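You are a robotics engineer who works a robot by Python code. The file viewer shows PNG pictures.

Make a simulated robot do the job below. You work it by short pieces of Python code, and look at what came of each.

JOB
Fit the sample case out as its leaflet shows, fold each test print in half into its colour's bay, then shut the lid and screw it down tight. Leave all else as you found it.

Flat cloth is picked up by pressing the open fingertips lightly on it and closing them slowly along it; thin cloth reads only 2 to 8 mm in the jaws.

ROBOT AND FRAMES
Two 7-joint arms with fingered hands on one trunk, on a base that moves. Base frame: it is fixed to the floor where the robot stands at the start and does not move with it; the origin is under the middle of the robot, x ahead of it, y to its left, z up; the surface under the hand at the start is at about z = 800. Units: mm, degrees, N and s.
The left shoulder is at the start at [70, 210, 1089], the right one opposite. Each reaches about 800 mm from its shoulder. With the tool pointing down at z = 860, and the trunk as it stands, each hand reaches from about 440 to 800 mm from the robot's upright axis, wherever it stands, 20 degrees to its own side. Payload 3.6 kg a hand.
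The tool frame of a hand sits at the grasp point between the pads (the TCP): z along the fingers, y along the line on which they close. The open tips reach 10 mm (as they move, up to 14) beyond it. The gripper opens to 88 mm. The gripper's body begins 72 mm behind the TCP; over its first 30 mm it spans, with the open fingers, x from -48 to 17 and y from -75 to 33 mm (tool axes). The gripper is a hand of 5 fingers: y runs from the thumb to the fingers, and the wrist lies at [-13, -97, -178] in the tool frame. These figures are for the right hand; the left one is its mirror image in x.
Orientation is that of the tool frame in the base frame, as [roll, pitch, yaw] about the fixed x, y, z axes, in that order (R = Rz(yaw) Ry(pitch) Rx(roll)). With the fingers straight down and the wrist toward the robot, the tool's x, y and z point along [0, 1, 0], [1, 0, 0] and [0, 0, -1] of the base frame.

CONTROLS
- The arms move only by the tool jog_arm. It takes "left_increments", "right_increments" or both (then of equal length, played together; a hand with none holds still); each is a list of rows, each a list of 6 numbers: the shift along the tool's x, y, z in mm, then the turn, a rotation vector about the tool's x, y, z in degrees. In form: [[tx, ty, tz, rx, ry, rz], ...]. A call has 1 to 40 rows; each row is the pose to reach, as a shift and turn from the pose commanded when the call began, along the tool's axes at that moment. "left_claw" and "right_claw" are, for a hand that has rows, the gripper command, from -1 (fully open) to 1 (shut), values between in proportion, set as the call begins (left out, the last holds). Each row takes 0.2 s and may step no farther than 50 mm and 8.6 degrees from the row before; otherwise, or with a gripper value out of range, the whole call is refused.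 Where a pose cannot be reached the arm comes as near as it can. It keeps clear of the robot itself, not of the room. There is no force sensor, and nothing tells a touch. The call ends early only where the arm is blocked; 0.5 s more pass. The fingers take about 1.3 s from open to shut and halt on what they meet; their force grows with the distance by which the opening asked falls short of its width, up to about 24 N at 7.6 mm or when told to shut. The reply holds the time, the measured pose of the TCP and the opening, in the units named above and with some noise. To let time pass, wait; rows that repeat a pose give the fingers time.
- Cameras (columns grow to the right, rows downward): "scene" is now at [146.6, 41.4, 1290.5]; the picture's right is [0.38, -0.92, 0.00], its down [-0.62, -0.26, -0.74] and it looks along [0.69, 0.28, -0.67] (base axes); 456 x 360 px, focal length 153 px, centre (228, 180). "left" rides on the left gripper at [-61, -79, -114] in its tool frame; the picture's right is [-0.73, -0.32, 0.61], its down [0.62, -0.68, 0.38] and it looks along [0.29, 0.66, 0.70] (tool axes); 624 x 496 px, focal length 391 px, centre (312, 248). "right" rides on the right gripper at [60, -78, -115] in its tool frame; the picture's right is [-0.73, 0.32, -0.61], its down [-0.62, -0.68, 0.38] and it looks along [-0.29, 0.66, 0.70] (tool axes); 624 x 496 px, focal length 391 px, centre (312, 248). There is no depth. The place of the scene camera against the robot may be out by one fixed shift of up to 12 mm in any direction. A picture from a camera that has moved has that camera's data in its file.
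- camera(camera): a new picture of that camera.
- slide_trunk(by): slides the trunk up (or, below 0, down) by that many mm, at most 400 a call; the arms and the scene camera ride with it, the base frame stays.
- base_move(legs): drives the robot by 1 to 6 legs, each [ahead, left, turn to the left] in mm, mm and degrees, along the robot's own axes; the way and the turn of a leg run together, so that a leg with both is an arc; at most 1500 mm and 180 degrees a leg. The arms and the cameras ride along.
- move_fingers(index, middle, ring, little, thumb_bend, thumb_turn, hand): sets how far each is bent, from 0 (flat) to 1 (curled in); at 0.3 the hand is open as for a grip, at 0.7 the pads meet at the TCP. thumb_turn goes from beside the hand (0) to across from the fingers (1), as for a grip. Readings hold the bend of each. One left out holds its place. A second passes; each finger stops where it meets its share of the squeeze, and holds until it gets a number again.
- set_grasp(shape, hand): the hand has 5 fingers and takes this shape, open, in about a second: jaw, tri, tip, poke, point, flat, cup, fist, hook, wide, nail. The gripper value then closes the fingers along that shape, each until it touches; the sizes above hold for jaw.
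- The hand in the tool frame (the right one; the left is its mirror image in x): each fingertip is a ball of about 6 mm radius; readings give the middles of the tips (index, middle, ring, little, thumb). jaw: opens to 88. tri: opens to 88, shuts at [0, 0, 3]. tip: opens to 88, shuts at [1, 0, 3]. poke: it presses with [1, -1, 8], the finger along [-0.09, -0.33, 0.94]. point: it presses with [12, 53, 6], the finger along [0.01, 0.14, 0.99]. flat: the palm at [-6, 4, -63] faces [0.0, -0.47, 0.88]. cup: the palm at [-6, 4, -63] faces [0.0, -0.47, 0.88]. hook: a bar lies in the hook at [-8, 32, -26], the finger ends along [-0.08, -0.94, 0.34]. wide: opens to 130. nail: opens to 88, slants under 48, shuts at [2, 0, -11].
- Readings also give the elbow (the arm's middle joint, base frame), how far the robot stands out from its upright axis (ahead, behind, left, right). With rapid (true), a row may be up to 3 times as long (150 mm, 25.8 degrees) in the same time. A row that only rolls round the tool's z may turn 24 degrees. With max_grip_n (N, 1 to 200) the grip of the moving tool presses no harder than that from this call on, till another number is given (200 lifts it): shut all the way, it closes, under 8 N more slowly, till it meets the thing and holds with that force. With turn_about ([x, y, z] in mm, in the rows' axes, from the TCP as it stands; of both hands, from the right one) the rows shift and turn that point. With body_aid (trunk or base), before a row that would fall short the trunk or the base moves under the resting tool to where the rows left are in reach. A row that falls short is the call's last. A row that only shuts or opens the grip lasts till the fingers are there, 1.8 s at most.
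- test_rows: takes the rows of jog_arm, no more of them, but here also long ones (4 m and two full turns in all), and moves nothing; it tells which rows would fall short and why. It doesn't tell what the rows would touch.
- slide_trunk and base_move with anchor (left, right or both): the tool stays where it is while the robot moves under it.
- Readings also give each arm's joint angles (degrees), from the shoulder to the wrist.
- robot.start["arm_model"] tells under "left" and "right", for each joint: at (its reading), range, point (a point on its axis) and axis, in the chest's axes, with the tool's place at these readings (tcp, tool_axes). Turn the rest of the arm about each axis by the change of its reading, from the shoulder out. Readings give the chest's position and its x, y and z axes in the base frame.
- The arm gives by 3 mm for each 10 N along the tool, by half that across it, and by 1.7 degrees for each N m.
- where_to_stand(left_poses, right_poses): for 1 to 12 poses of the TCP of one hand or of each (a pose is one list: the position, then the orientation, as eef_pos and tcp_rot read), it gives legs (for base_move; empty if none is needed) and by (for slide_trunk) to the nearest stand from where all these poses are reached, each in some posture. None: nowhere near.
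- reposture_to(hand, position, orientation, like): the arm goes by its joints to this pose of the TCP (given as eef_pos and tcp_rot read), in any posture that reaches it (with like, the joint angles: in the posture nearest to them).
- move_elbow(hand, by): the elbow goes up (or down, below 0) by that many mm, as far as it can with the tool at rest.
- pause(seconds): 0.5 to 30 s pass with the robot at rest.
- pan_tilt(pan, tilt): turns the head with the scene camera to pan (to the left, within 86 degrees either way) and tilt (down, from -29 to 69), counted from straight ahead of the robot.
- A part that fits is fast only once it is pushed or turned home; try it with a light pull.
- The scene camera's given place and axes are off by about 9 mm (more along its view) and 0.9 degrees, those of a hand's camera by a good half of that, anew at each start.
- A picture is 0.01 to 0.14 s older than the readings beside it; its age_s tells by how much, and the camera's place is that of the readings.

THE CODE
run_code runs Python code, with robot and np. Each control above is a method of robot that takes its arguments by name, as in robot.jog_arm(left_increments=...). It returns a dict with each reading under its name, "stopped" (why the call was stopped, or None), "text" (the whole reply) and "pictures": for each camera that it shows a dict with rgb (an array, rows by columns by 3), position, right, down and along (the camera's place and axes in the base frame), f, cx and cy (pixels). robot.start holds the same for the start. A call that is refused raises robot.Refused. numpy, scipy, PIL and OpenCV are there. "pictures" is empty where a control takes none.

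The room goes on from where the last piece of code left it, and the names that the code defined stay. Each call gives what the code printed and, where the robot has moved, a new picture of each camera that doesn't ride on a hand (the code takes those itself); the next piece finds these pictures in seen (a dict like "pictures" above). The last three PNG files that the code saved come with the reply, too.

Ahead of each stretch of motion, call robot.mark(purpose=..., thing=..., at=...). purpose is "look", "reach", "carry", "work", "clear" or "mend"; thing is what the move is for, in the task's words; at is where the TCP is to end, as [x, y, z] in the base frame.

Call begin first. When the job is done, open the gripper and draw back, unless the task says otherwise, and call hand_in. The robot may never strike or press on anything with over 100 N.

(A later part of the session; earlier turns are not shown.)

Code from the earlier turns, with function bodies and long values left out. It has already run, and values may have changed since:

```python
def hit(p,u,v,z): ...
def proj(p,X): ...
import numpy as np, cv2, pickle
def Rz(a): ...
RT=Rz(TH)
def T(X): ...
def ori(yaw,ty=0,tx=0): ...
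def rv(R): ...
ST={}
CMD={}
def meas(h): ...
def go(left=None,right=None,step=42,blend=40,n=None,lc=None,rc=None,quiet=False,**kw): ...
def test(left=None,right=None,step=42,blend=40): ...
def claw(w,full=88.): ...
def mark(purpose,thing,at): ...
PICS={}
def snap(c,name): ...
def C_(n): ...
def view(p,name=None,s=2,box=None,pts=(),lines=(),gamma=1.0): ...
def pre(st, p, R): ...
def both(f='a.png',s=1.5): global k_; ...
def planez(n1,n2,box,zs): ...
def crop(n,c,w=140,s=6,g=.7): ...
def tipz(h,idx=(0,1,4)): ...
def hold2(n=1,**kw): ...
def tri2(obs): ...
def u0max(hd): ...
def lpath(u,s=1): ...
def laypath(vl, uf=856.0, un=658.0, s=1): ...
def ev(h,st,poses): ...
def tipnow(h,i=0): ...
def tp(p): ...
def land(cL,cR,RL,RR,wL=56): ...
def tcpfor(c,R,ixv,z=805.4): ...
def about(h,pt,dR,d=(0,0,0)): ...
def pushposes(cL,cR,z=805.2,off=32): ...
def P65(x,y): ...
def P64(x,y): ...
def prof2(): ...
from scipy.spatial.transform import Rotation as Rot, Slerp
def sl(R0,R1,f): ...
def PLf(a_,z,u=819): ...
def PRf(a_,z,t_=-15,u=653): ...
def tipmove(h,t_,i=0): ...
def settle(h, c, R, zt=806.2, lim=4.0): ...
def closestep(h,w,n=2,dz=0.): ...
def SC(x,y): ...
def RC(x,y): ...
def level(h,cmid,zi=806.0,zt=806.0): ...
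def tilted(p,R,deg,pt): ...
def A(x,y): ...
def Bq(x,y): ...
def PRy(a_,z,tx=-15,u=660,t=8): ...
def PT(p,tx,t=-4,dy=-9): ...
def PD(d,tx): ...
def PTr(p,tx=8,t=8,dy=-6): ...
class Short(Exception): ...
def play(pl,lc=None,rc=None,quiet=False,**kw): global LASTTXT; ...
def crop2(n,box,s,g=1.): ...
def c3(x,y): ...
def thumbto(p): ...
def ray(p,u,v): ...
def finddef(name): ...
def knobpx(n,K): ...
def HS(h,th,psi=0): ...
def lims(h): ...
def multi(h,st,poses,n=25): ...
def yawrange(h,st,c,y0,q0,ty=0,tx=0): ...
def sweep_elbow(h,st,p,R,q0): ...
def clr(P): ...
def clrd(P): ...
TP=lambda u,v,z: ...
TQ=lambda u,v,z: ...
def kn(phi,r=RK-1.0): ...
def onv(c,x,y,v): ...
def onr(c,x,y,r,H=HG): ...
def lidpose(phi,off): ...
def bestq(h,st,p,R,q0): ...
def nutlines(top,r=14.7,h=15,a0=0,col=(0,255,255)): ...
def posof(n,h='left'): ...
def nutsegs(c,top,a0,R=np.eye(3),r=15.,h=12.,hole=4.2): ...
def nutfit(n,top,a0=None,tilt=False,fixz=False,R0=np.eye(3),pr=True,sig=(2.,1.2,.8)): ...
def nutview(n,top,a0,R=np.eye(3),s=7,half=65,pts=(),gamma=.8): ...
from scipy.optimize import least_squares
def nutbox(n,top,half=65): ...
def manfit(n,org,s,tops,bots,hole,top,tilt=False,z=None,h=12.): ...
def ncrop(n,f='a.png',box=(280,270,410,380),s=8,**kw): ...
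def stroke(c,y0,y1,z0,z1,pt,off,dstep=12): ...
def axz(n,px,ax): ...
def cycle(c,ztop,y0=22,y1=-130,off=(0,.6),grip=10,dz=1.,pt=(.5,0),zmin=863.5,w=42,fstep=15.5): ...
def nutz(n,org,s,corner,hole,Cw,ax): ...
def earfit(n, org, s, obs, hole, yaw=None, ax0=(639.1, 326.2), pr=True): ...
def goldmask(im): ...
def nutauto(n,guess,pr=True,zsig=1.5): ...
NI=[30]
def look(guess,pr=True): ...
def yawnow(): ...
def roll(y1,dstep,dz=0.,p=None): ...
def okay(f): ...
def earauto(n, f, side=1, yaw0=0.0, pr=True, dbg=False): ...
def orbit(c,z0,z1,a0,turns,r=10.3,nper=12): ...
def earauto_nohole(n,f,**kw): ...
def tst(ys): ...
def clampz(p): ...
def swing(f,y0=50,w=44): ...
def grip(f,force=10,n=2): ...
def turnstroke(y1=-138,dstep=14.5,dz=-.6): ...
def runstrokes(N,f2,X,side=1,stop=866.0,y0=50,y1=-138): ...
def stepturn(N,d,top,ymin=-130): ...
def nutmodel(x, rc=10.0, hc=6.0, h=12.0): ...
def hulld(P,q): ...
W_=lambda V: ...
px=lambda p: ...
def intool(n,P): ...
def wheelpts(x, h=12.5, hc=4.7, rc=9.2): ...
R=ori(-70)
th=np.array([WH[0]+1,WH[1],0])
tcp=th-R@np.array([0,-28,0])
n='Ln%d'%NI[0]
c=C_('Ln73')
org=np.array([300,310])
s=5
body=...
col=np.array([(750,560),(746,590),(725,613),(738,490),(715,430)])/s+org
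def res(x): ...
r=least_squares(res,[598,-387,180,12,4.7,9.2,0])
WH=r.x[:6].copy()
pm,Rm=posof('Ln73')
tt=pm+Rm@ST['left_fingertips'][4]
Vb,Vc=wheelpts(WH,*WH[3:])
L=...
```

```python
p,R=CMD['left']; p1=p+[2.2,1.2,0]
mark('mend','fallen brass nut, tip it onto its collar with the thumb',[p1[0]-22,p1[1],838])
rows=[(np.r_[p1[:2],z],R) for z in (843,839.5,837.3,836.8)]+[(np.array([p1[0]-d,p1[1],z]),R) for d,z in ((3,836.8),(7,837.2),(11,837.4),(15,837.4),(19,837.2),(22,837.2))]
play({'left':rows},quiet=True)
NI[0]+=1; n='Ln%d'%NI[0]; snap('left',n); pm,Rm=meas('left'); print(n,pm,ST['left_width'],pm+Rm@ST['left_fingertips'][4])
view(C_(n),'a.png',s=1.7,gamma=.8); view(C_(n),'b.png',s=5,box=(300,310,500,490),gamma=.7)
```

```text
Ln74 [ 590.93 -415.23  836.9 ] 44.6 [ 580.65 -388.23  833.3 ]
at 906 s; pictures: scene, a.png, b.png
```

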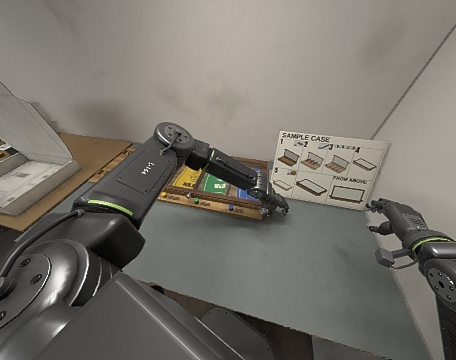

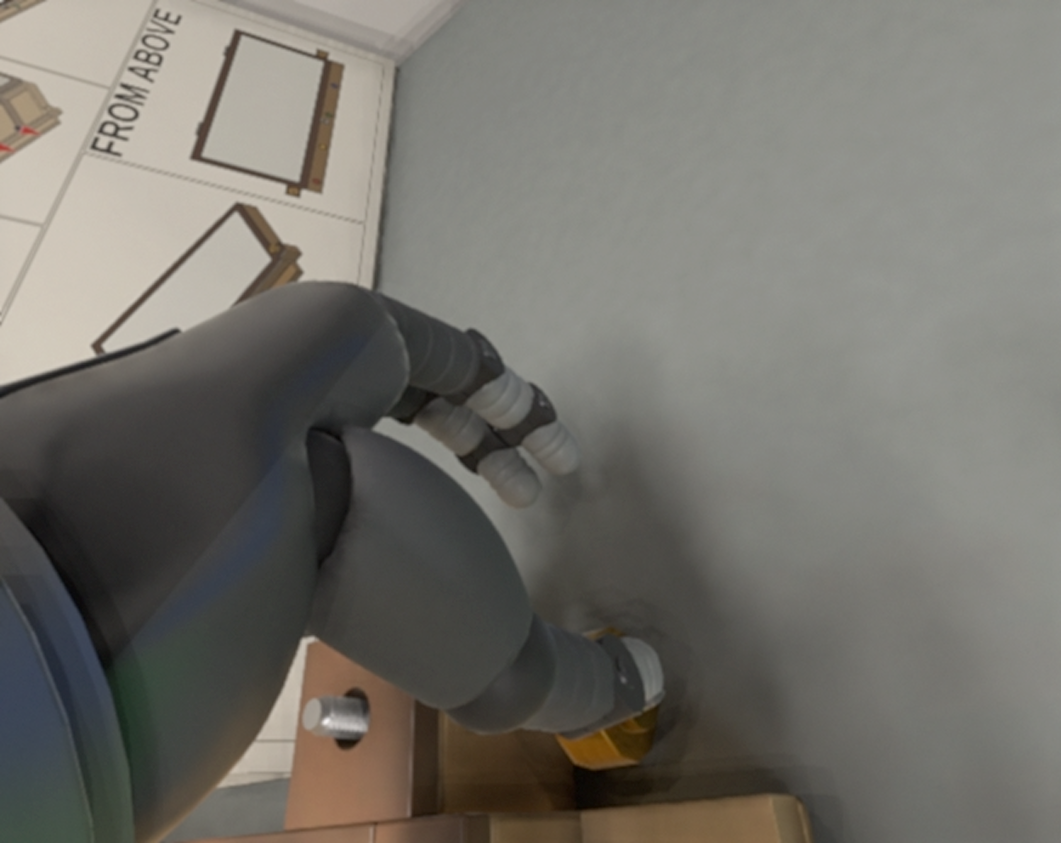

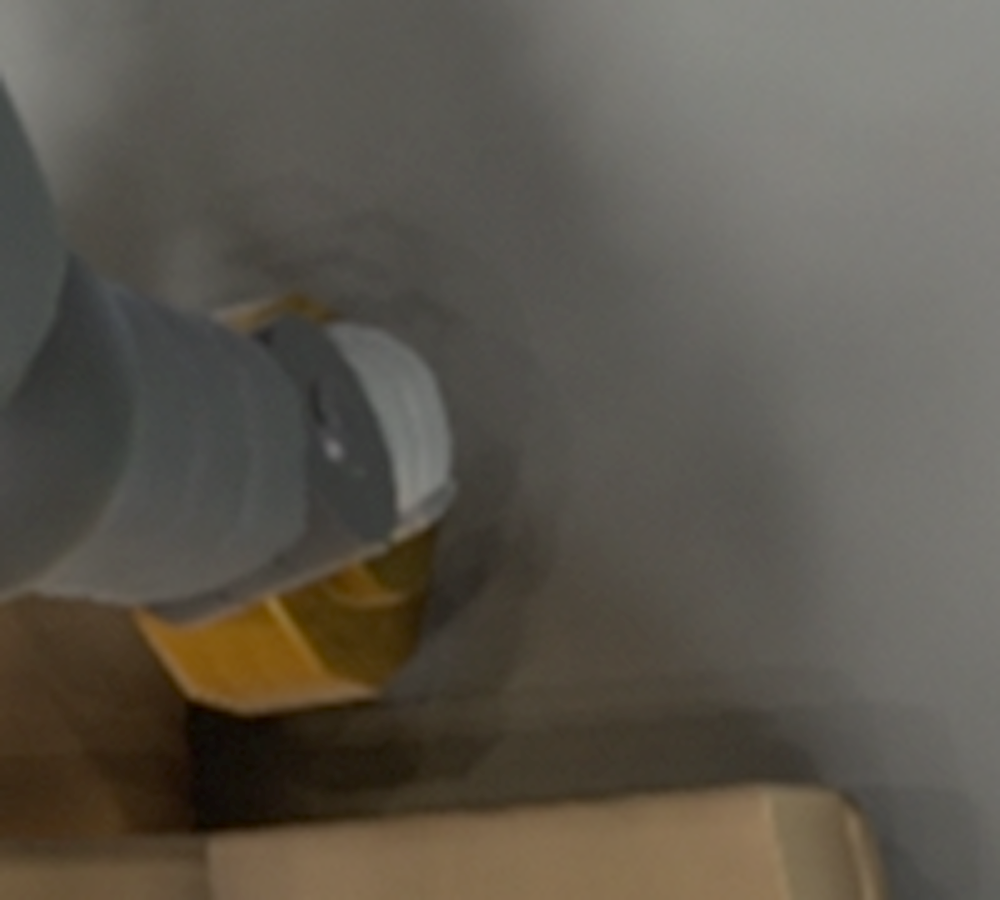

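```python
c=C_('Ln74'); org=np.array([300,310]); s=5
Vb,Vc=wheelpts(WH,*WH[3:]); L=[]
for V in (Vb,Vc):
    for i in range(12): L+= [[V[i],V[(i+1)%12]],[V[12+i],V[12+(i+1)%12]]]
pm,Rm=posof('Ln74'); tt=pm+Rm@ST['left_fingertips'][4]
circ=[]
d=tt-c['position']; d/=np.linalg.norm(d); e1=np.cross(d,[0,0,1]); e1/=np.linalg.norm(e1); e2=np.cross(d,e1)
P=[tt+6*(np.cos(a)*e1+np.sin(a)*e2) for a in np.linspace(0,2*np.pi,25)]
view(c,'b.png',s=5,box=(300,310,500,490),gamma=.7,lines=L+[[a,b] for a,b in zip(P,P[1:])],pts=[tt])
print('stud top',hit(c,312/1.7,717/1.7,863.7),'block foot',hit(c,575/1.7,780/1.7,799.7),'ear front edge',hit(c,414/1.7,760/1.7,853))
# triangulate the ear/block from the two views to check the height scale
from itertools import product
def tri2(o):
    A=np.zeros((3,3)); b=np.zeros(3)
    for n,px_ in o:
        cc=C_(n); dd=ray(cc,*px_); dd=np.array(dd,float).reshape(-1)[-3:]; dd/=np.linalg.norm(dd); M=np.eye(3)-np.outer(dd,dd); A+=M; b+=M@cc['position']
    return np.linalg.solve(A,b)
print(tri2([('Ln73',(426/1.7,719/1.7)),('Ln74',(312/1.7,717/1.7))]))
```

```text
stud top [ 642.25 -385.04  863.7 ] block foot [ 619.71 -372.66  799.7 ] ear front edge [ 621.58 -375.33  853.  ]
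[ 629.11 -382.37  872.93]
at 906 s; pictures: b.png
```

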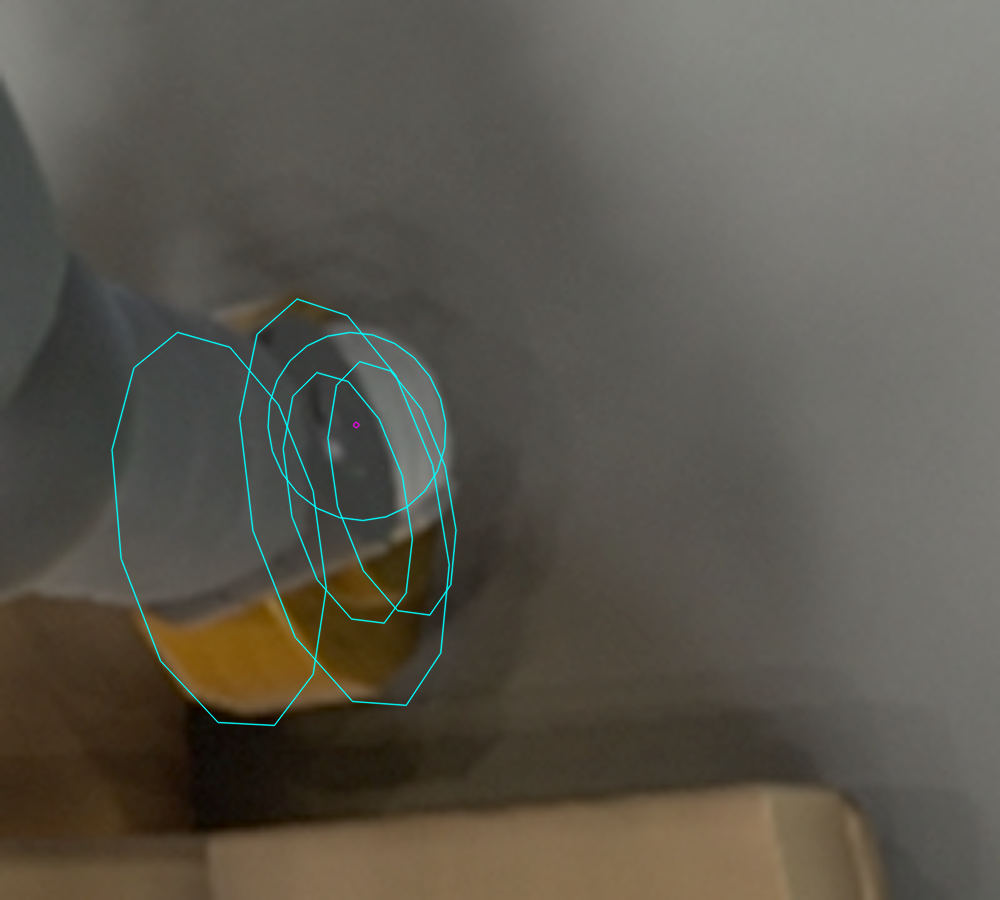

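```python
p,R=CMD['left']; v=p[1]+.9; u1=p[0]+27.2
mark('mend','fallen brass nut, tip it onto its collar with the thumb',[u1-22,v,835])
rows=[(np.array([u,v,z]),R) for u,z in ((p[0]+2,842),(p[0]+12,845),(u1-4,845),(u1,842.5),(u1,838.5),(u1,836),(u1,835),(u1-3,835),(u1-7,835.3),(u1-11,835.6),(u1-15,835.6),(u1-19,835.3),(u1-23,835))]
play({'left':rows},quiet=True)
NI[0]+=1; n='Ln%d'%NI[0]; snap('left',n); pm,Rm=meas('left'); print(n,pm,ST['left_width'],pm+Rm@ST['left_fingertips'][4])
view(C_(n),'a.png',s=1.7,gamma=.8); view(C_(n),'b.png',s=5,box=(300,310,500,490),gamma=.7)
```

```text
Ln75 [ 594.62 -414.59  835.8 ] 44.1 [ 584.87 -388.77  834.  ]
at 909 s; pictures: scene, a.png, b.png
```

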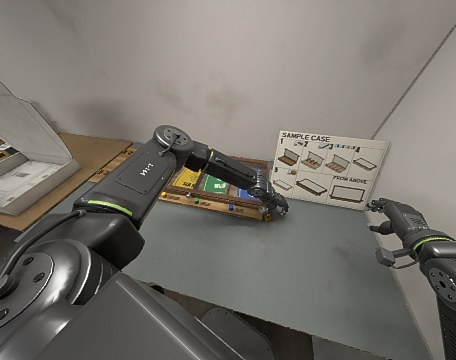

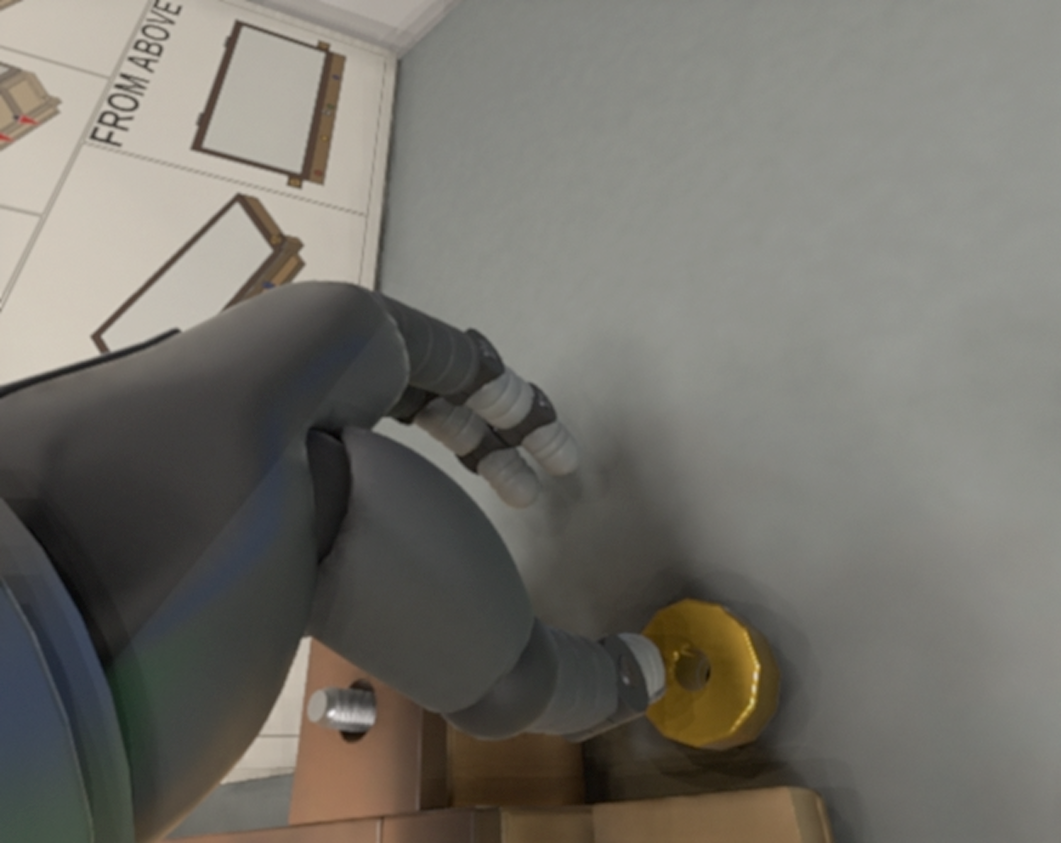

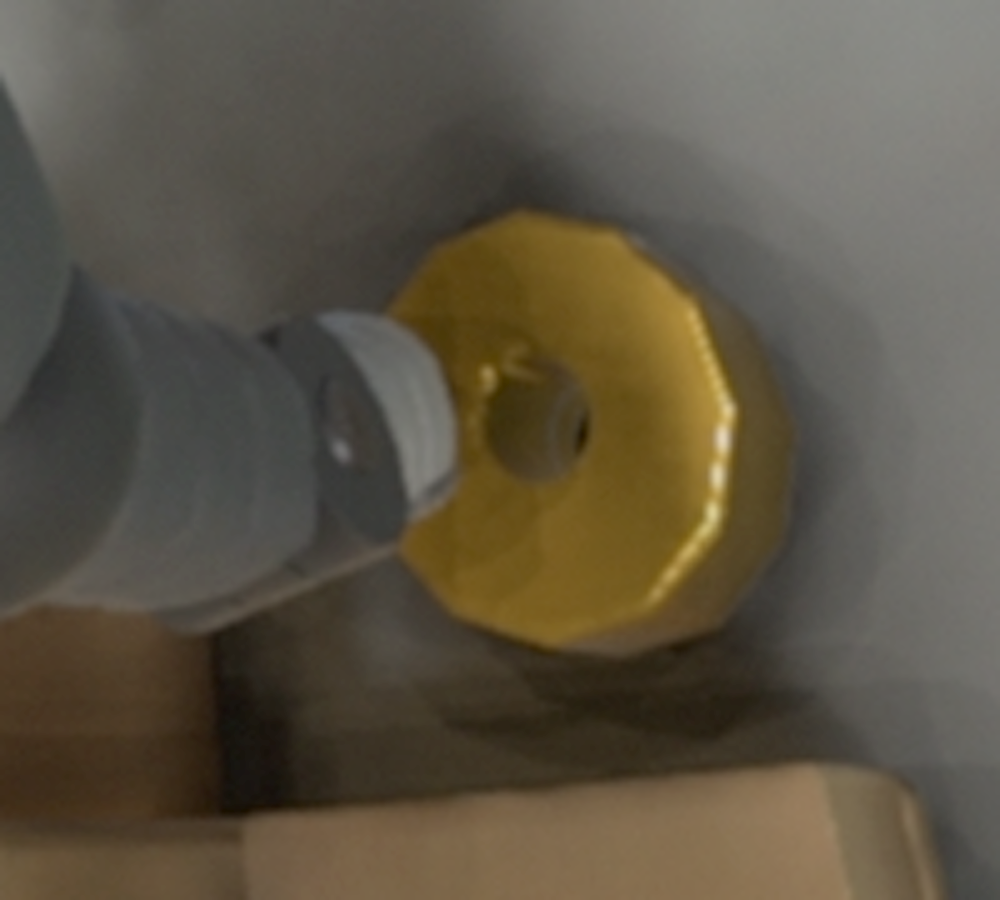

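```python
c=C_('Ln75'); org=np.array([300,310]); s=5
tops=[(522,210),(620,232),(697,303),(730,410),(715,520),(652,608),(555,645),(452,615),(435,247)]
bots=[(794,440),(718,625),(625,657)]
g=hit(c,538/5+300,422/5+310,816); print(g)
t,a,_=manfit('Ln75',org,s,tops,bots,[(537,422)],g)
t,a,_=manfit('Ln75',org,s,tops,bots,[(537,422)],g,tilt=True)
print('stud top',hit(c,318/1.7,707/1.7,863.7),'block foot',hit(c,583/1.7,780/1.7,799.7),'ledge',hit(c,790/1.7,788/1.7,818),hit(c,595/1.7,805/1.7,818))
# finger geometry (index DIP, PIP) from the picture, assuming tool x=-13 (their side faces)
pm,Rm=posof('Ln75')
for nm,px_ in (('DIP',(541,405)),('PIP',(484,355)),('MCP',(345,335))):
    d=np.array(ray(c,px_[0]/1.7,px_[1]/1.7),float).reshape(-1)[-3:]@Rm; o=(c['position']-pm)@Rm; k=(-14-o[0])/d[0]; print(nm,np.round(o+k*d,1))
print(ST['left_fingertips'])
```

```text
[ 578.82 -387.05  816.  ]
Ln75 top [ 580.8 -388.   812.1] a 23.3 tilt [ 0. -0.] tool [ -4.  -29.8  23.6] rms 0.65
Ln75 top [ 580.8 -388.1  812. ] a 23.7 tilt [ 1.  -0.6] tool [ -4.  -29.7  23.7] rms 0.62
stud top [ 641.6  -383.94  863.7 ] block foot [ 620.21 -370.12  799.7 ] ledge [ 563.12 -364.08  818.  ] [ 605.17 -363.93  818.  ]
DIP [-14.   25.9 -12.7]
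PIP [-14.   31.8 -30.2]
MCP [-14.    4.8 -72.4]
[[-6.7, 27.7, 2.3], [6.7, 27.7, 2.9], [21.6, -5.6, -46.1], [29.6, -6.7, -52.6], [-0.3, -27.6, 1.7]]
at 909 s; pictures: none, as the robot has not moved
```

```python
mark('reach','second brass nut',[577,-387.5,814])
go(left=[(np.array([584,-402,843.]),ori(-45)),(np.array([576,-388,843.]),ori(-5)),(np.array([576,-387.5,832.]),ori(8))],step=25,blend=10,lc=claw(38),quiet=True)
f=look(np.array([580,-387.5,814.5])); print(meas('left')[0],ST['left_fingertips'])
view(C_(f['n']),'a.png',s=1.7,gamma=.8); ncrop(f['n'],f='b.png',box=(280,270,430,410),s=7,pts=[f['top']])
```

```text
Ln76 top [ 580.8 -387.   809.7] a 22.9 rel 15.1 tool [ 0.3  7.7 25.7] q 46 w 38.0 dyaw -0.2 dcmd [-3.3 -0.7  3.2] tx [-7.2, 7.9, 0.4]
[ 572.72 -388.23  835.2 ] [[-7.2, 24.1, 3.6], [7.9, 25.1, 4.4], [21.6, -5.6, -46.1], [29.6, -6.7, -52.6], [0.4, -25.5, 2.4]]
at 913 s; pictures: scene, a.png, b.png
```

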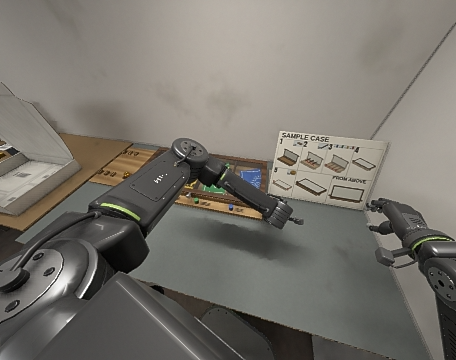

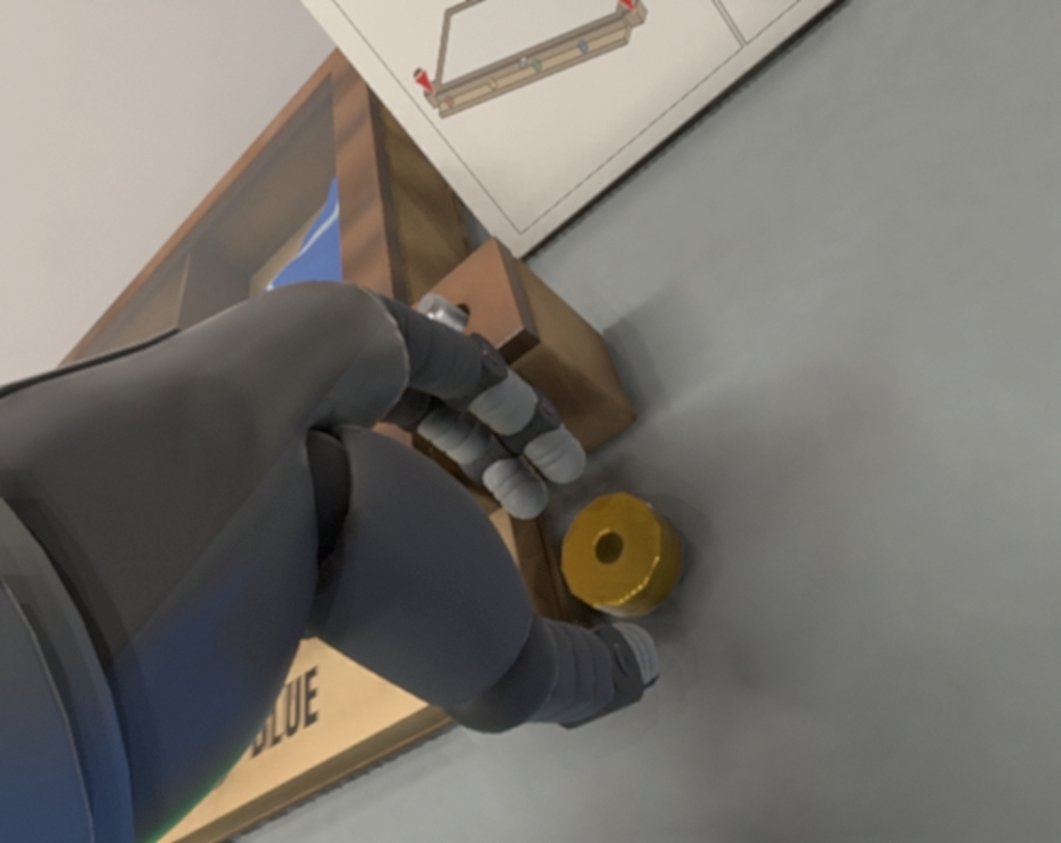

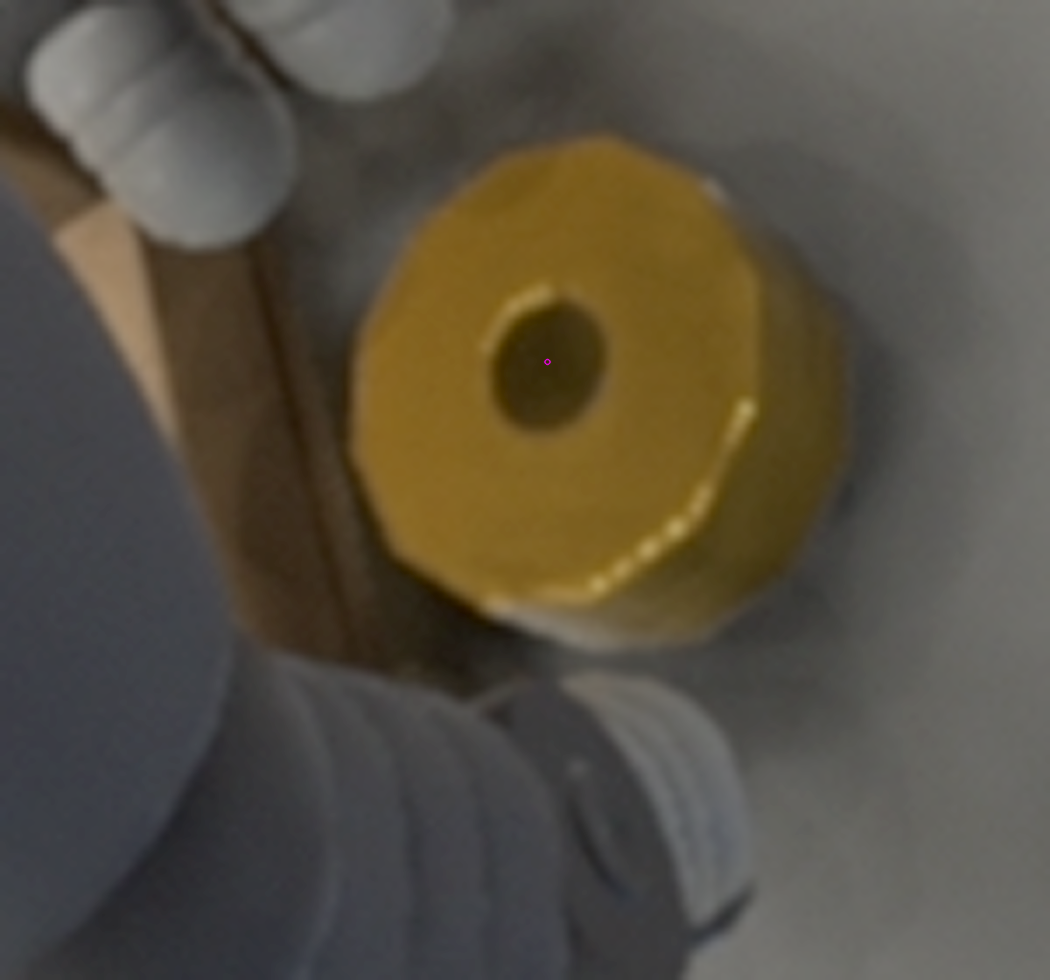

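```python
print(ST['left_joint angles'],[ (k,v) for k,v in ST.items() if 'allow' in k or 'chest' in k])
am=robot.start['arm_model']['left']; print(am.keys() if hasattr(am,'keys') else am)
print(LASTTXT[:500])
view(C_('Ln76'),'a.png',s=7,box=(235,125,390,280),gamma=.7)
```

```text
[81.3, 22.7, -114.9, 100.3, 38.7, -79.4, 119.5] [('chest position', [221.8, -233.0, 1199.9]), ('chest axes', [[0.9548, 0.2972, -0.0004], [-0.2972, 0.9548, 0.0018], [0.0009, -0.0016, 1.0]]), ("right joints allow a turn about the tool's z of", [20.0, -40.0]), ("left joints allow a turn about the tool's z of", [80.0, -80.0])]
dict_keys(['at', 'range', 'point', 'axis', 'slides', 'tcp', 'tool_axes'])
time: 913.1
left_eef_pos: [691.9, -1.6, 835.2]
left_tcp_rot: [178.9, 0.4, 131.8]
left_width: 38.0
left_shape: tri
left_bend: [0.53, 0.52, 0.95, 0.96, 0.52, 1.0]
left_fingertips: [[-7.2, 24.1, 3.6], [7.9, 25.1, 4.4], [21.6, -5.6, -46.1], [29.6, -6.7, -52.6], [0.4, -25.5, 2.4]]
left_joint angles: [81.3, 22.7, -114.9, 100.3, 38.7, -79.4, 119.5]
left_elbow: [473.0, 166.2, 1143.8]
right_eef_pos: [762.1, -236.9, 1033.6]
right_tcp_rot: [149.9, -0.5, 121.9]
right_width: 31.9
right_shape: jaw
right_bend:
at 913 s; pictures: a.png
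```

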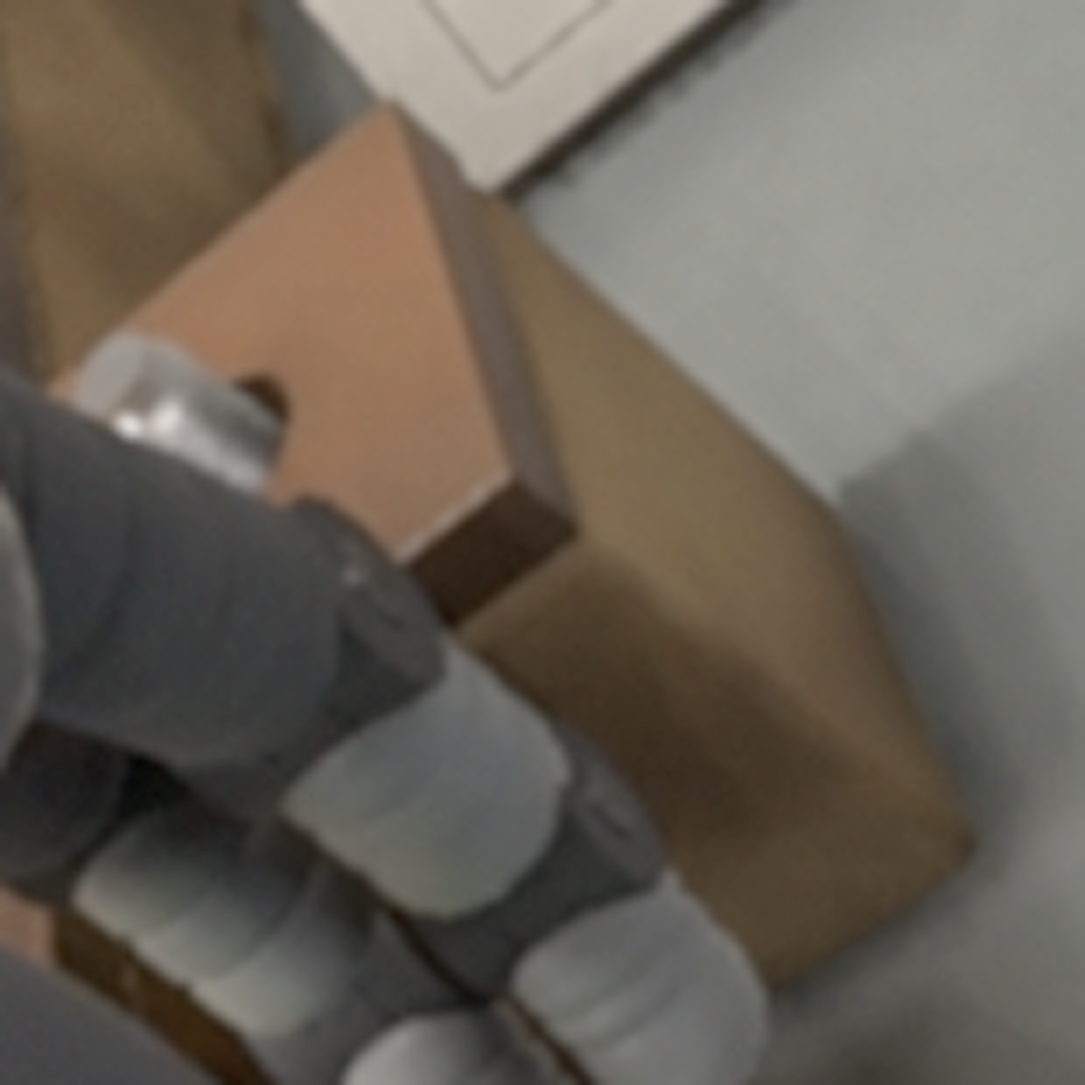

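```python
print(am['range'])
c=C_('Ln76'); org=np.array([235,125]); s=7
obs=[((20,-20,853),(392,100)),((-20,-20,853),(512,472)),((-20,-20,847),(578,530)),((20,-20,799.7),(838,510)),((-20,-20,799.7),(978,848)),((0,0,863.7),(118,376))]
def res(x): return np.concatenate([proj(c,np.array(d,float)@Rz(x[3]).T+x[:3])-(np.array(p)/s+org) for d,p in obs])
r=least_squares(res,[639.5,-384,0,0]); print(np.round(r.x,1),np.round(r.fun,1))
c2=C_('Ln76'); org2=np.array([280,270])
tops=[(610,135),(700,180),(755,280),(750,410),(690,525),(595,595),(485,605),(395,552),(350,450),(358,330),(410,230),(500,152)]
bots=[(840,315),(848,445),(795,565),(705,638),(598,650)]
t,a,_=manfit('Ln76',org2,7,tops,bots,[(549,365)],f['top'])
print('R if top=815.7+dz',15*(c['position'][2]-815.7-r.x[2])/(c['position'][2]-t[2]))
for yw in (8,-5,-15,-25):
    rr=test(left=[(np.array([577,-387.5,824.]),ori(yw)),(np.array([577,-387.5,813.]),ori(yw))]) ; print(yw)
```

```text
[[-66.0, 170.0], [-23.0, 147.0], [-147.0, 147.0], [2.0, 144.0], [-164.0, 164.0], [-81.0, 81.0], [-172.0, 172.0]]
[ 637.8 -384.3    1.4    0.8] [ 0.7  0.2  1.   1.2  0.4  0.  -1.9 -2.8  0.3  0.4 -0.9  0.4]
Ln76 top [ 578.6 -388.5  813.3] a 24.2 tilt [-0. -0.] tool [-0.9  5.4 22. ] rms 0.69
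R if top=815.7+dz 14.593768065678535
every row is in reach
left fingertips at the last pose, as now bent (base frame): [[717.0, 14.0, 810.0], [707.0, 24.0, 809.0], [675.0, 14.0, 859.0], [668.0, 20.0, 865.0], [674.0, -15.0, 811.0]]
8
every row is in reach
left fingertips at the last pose, as now bent (base frame): [[719.0, 8.0, 810.0], [712.0, 20.0, 809.0], [678.0, 18.0, 859.0], [672.0, 25.0, 865.0], [671.0, -10.0, 811.0]]
-5
every row is in reach
left fingertips at the last pose, as now bent (base frame): [[719.0, 4.0, 810.0], [715.0, 17.0, 809.0], [681.0, 20.0, 859.0], [677.0, 28.0, 865.0], [669.0, -6.0, 811.0]]
-15
every row is in reach
left fingertips at the last pose, as now bent (base frame): [[719.0, -1.0, 810.0], [717.0, 13.0, 809.0], [684.0, 22.0, 859.0], [681.0, 31.0, 865.0], [668.0, -2.0, 811.0]]
-25
at 913 s; pictures: scene
```

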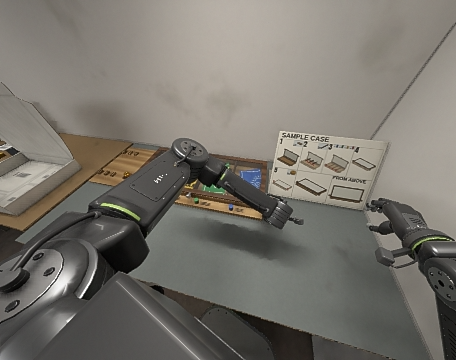

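```python
AT=np.array(am['at'],float); PT=np.array(am['point'],float); AX=np.array(am['axis'],float); TC=np.array(am['tcp'],float); TA=np.array(am['tool_axes'],float)
def fkL(q):
    p=TC.copy(); R=TA.T.copy(); el=PT[3].copy()
    for i in range(6,-1,-1):
        M=Rot.from_rotvec(AX[i]/np.linalg.norm(AX[i])*np.radians(q[i]-AT[i])).as_matrix(); p=M@(p-PT[i])+PT[i]; R=M@R
        if i<3: el=M@(el-PT[i])+PT[i]
    Cp=np.array(ST['chest position']); Ca=np.array(ST['chest axes']).T
    return T(Cp+Ca@p),RT.T@Ca@R,T(Cp+Ca@el)
q0=np.array(ST['left_joint angles']); p_,R_,e_=fkL(q0); print(p_,meas('left')[0],e_,T(ST['left_elbow']),np.round(rv(R_.T@meas('left')[1]),1))
def ikL(p,R,ez):
    def res(q):
        a,b,e=fkL(q); return np.r_[a-p,rv(b.T@R)*3,(e[2]-ez)*.5]
    r=least_squares(res,q0); return np.round(r.x,0),round(r.cost,1)
for pp in ([577,-387.5,813],[640,-384,872]):
  for yw in (25,8,-8,-25):
    for ez in (1125,1165,1205):
        print(pp,yw,ez,*ikL(np.array(pp,float),ori(yw),ez))
```

```text
[ 569.73 -388.98  835.34] [ 572.72 -388.23  835.2 ] [ 481.71 -129.8  1145.17] [ 485.07 -126.71 1143.8 ] [ 0.3 -0.1  0.1]
[577, -387.5, 813] 25 1125 [  77.   17. -113.   90.   45.  -85.  128.] 0.0
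[577, -387.5, 813] 25 1165 [  86.   13. -125.   90.   54.  -77.  135.] 0.0
[577, -387.5, 813] 25 1205 [  95.    5. -139.   90.   63.  -67.  142.] 0.0
[577, -387.5, 813] 8 1125 [  77.   23. -113.   96.   37.  -77.  116.] 0.0
[577, -387.5, 813] 8 1165 [  86.   18. -125.   96.   44.  -71.  124.] 0.0
[577, -387.5, 813] 8 1205 [  95.   11. -138.   96.   50.  -62.  133.] 0.0
[577, -387.5, 813] -8 1125 [  77.   28. -112.   99.   32.  -68.  104.] 0.0
[577, -387.5, 813] -8 1165 [  86.   23. -125.   99.   36.  -62.  113.] 0.0
[577, -387.5, 813] -8 1205 [  95.   16. -138.   99.   40.  -55.  124.] 0.0
[577, -387.5, 813] -25 1125 [  76.   33. -111.  100.   30.  -55.   88.] 0.0
[577, -387.5, 813] -25 1165 [  86.   28. -125.  100.   31.  -50.   99.] 0.0
[577, -387.5, 813] -25 1205 [  95.   21. -138.  100.   31.  -44.  112.] 0.0
[640, -384, 872] 25 1125 [ 76.  21. -97.  84.  43. -89. 111.] 0.0
[640, -384, 872] 25 1165 [  85.   19. -111.   84.   52.  -82.  118.] 0.0
[640, -384, 872] 25 1205 [  94.   14. -125.   84.   62.  -73.  123.] 0.0
[640, -384, 872] 8 1125 [ 75.  27. -97.  90.  39. -79.  98.] 0.0
[640, -384, 872] 8 1165 [  85.   24. -111.   90.   46.  -73.  106.] 0.0
[640, -384, 872] 8 1205 [  94.   20. -124.   90.   53.  -65.  112.] 0.0
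[640, -384, 872] -8 1125 [ 75.  31. -96.  93.  38. -69.  85.] 0.0
[640, -384, 872] -8 1165 [  85.   29. -110.   93.   43.  -63.   92.] 0.0
[640, -384, 872] -8 1205 [  94.   25. -124.   93.   48.  -56.  100.] 0.0
[640, -384, 872] -25 1125 [ 74.  35. -95.  94.  41. -57.  67.] 0.0
[640, -384, 872] -25 1165 [  84.   33. -110.   94.   44.  -51.   75.] 0.0
[640, -384, 872] -25 1205 [  94.   29. -124.   94.   47.  -44.   84.] 0.0
at 913 s; pictures: none, as the robot has not moved
```

```python
go(left=[(np.array([575.3,-389.3,826.]),ori(-6))],step=6,blend=5,quiet=True)
f=look(np.array([577.5,-388.3,815.])); print(meas('left')[0],ST['left_joint angles'],ST['left_tcp_rot'])
pm,Rm=posof(f['n']); print([np.round((hit(C_(f['n']),*f['hp'],z)-pm)@Rm,1) for z in (813,816)])
view(C_(f['n']),'a.png',s=1.7,gamma=.8); ncrop(f['n'],f='b.png',box=(280,260,430,410),s=7,pts=[f['top']])
```

```text
Ln77 top [ 583.2 -387.1  808.6] a 22.9 rel 27.9 tool [ 0.3 11.4 23. ] q 43 w 39.0 dyaw 1.0 dcmd [-4.2  3.1  5.2] tx [-7.2, 6.9, 0.4]
[ 571.09 -386.17  831.2 ] [84.8, 24.6, -120.5, 102.9, 34.7, -69.4, 113.9] [178.2, 0.4, 119.0]
[array([-1.2,  8.8, 18.5]), array([-2.4,  6.9, 15.4])]
at 916 s; pictures: scene, a.png, b.png
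```

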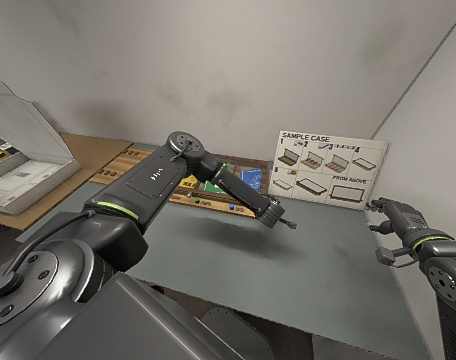

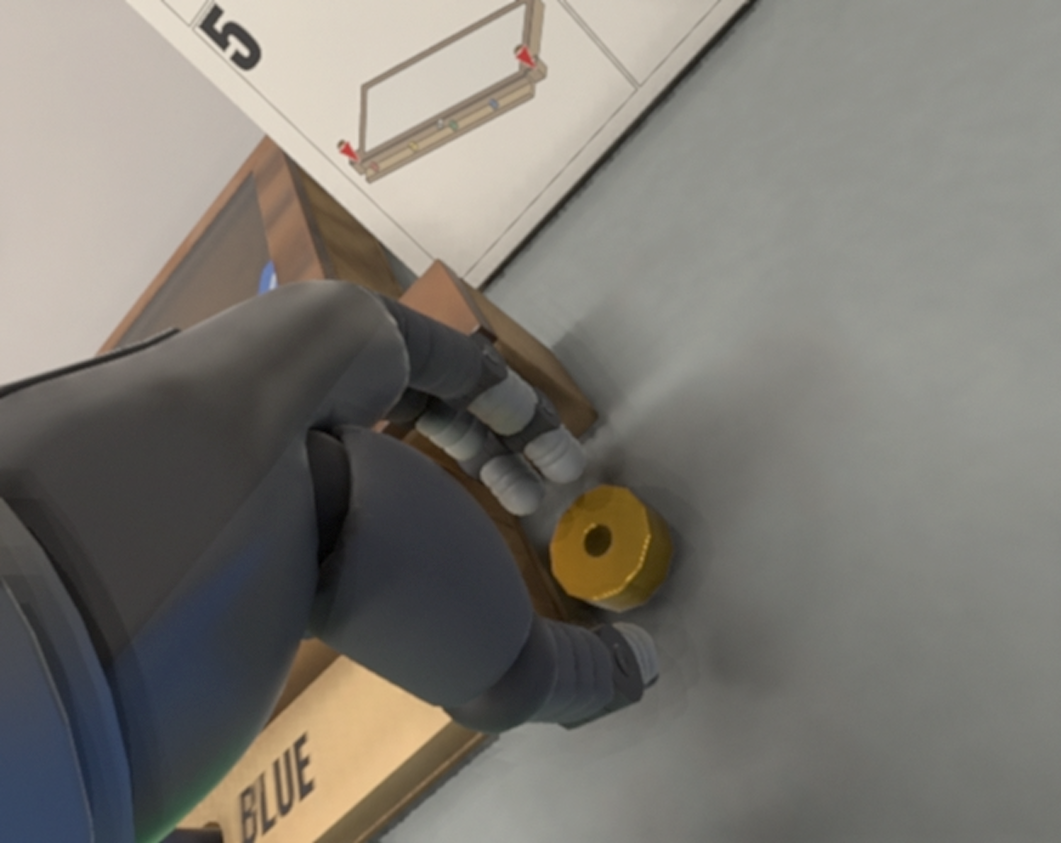

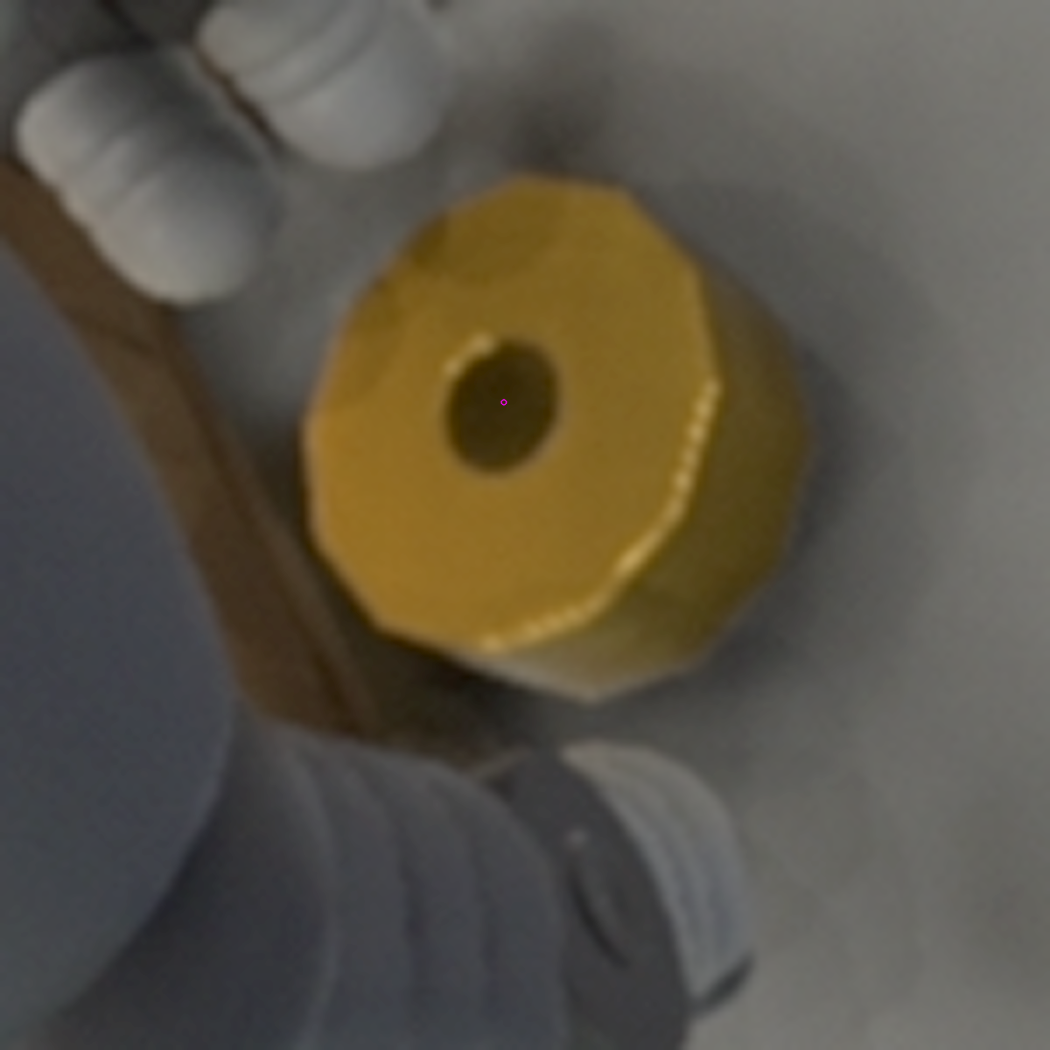

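```python
for n in ['Ln70','Ln71','Ln72','Ln73','Ln75','Ln76','Ln77']:
    st=PICS[n]['st']; print(n,st['chest position'],st['left_tcp_rot'],st['left_bend'],st['left_joint angles'],st['left_fingertips'][2:4])
print(LASTTXT)
snap('scene','Sq2'); view(C_('Sq2'),'a.png',s=12,box=(225,165,315,240),gamma=.7)
view(C_('Ln77'),'b.png',s=9,box=(210,170,330,320),gamma=.5)
```

```text
Ln70 [224.2, -229.4, 1199.8] [179.9, 0.1, 144.0] [0.62, 0.61, 1.0, 1.0, 0.59, 1.0] [97.3, 16.8, -124.4, 88.9, 61.0, -72.7, 120.5] [[20.7, -3.8, -54.8], [30.7, -4.4, -60.3]]
Ln71 [224.2, -229.6, 1199.7] [179.9, 0.0, 143.9] [0.68, 0.68, 1.0, 1.0, 0.62, 1.0] [94.5, 16.0, -124.9, 87.1, 58.9, -71.7, 121.6] [[20.7, -3.8, -54.8], [30.7, -4.4, -60.3]]
Ln72 [224.2, -230.7, 1201.2] [180.0, 0.1, 144.0] [0.71, 0.72, 1.0, 1.0, 0.7, 1.0] [81.6, -1.5, -121.2, 63.5, 58.1, -72.1, 119.0] [[21.3, -6.4, -51.7], [30.0, -5.2, -56.9]]
Ln73 [224.4, -230.3, 1201.1] [179.7, -0.2, 54.0] [0.5, 0.51, 0.95, 0.97, 0.51, 1.0] [89.9, 28.7, -122.7, 85.9, 86.0, -20.1, 8.5] [[21.6, -5.6, -46.1], [29.6, -6.7, -52.6]]
Ln75 [224.5, -229.8, 1200.3] [179.8, -0.3, 54.1] [0.5, 0.51, 0.95, 0.97, 0.5, 1.0] [87.5, 30.0, -121.6, 88.8, 75.8, -20.5, 16.8] [[21.6, -5.6, -46.1], [29.6, -6.7, -52.6]]
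Ln76 [221.8, -233.0, 1199.9] [178.9, 0.4, 131.8] [0.53, 0.52, 0.95, 0.96, 0.52, 1.0] [81.3, 22.7, -114.9, 100.3, 38.7, -79.4, 119.5] [[21.6, -5.6, -46.1], [29.6, -6.7, -52.6]]
Ln77 [220.1, -230.2, 1199.3] [178.2, 0.4, 119.0] [0.53, 0.52, 0.95, 0.96, 0.52, 1.0] [84.8, 24.6, -120.5, 102.9, 34.7, -69.4, 113.9] [[21.6, -5.6, -46.1], [29.6, -6.7, -52.6]]
time: 916.3
left_eef_pos: [689.4, -0.8, 831.2]
left_tcp_rot: [178.2, 0.4, 119.0]
left_width: 39.0
left_shape: tri
left_bend: [0.53, 0.52, 0.95, 0.96, 0.52, 1.0]
left_fingertips: [[-7.2, 24.1, 3.6], [6.9, 26.5, 2.5], [21.6, -5.6, -46.1], [29.6, -6.7, -52.6], [0.4, -25.5, 2.4]]
left_joint angles: [84.8, 24.6, -120.5, 102.9, 34.7, -69.4, 113.9]
left_elbow: [467.0, 177.5, 1155.0]
right_eef_pos: [760.0, -236.7, 1034.5]
right_tcp_rot: [149.8, -0.5, 121.9]
right_width: 31.9
right_shape: jaw
right_bend: [0.56, 0.56, 0.56, 0.57, 0.55, 1.0]
right_fingertips: [[4.0, 20.5, 3.8], [-9.6, 20.3, 2.5], [-23.7, 21.6, 0.5], [-35.8, 22.9, -9.6], [0.1, -22.2, 2.2]]
right_joint angles: [16.4, 29.4, -12.8, 134.3, 20.5, -72.4, 20.7]
right_elbow: [492.8, -516.7, 946.4]
left joints allow a turn about the tool's z of: [60.0, -90.0]
trunk travel left (down, up): [-736.0, 204.0]
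robot x, y, heading: [220.5, -226.6, 17.4]
stands out: [568.0, 267.0, 386.0, 425.0]
chest position: [220.1, -230.2, 1199.3]
chest axes: [[0.9548, 0.2974, 0.0016], [-0.2974, 0.9548, 0.0004], [-0.0014, -0.0009, 1.0]]
head pan, tilt: [30.0, 45.0]
at 916 s; pictures: a.png, b.png
```

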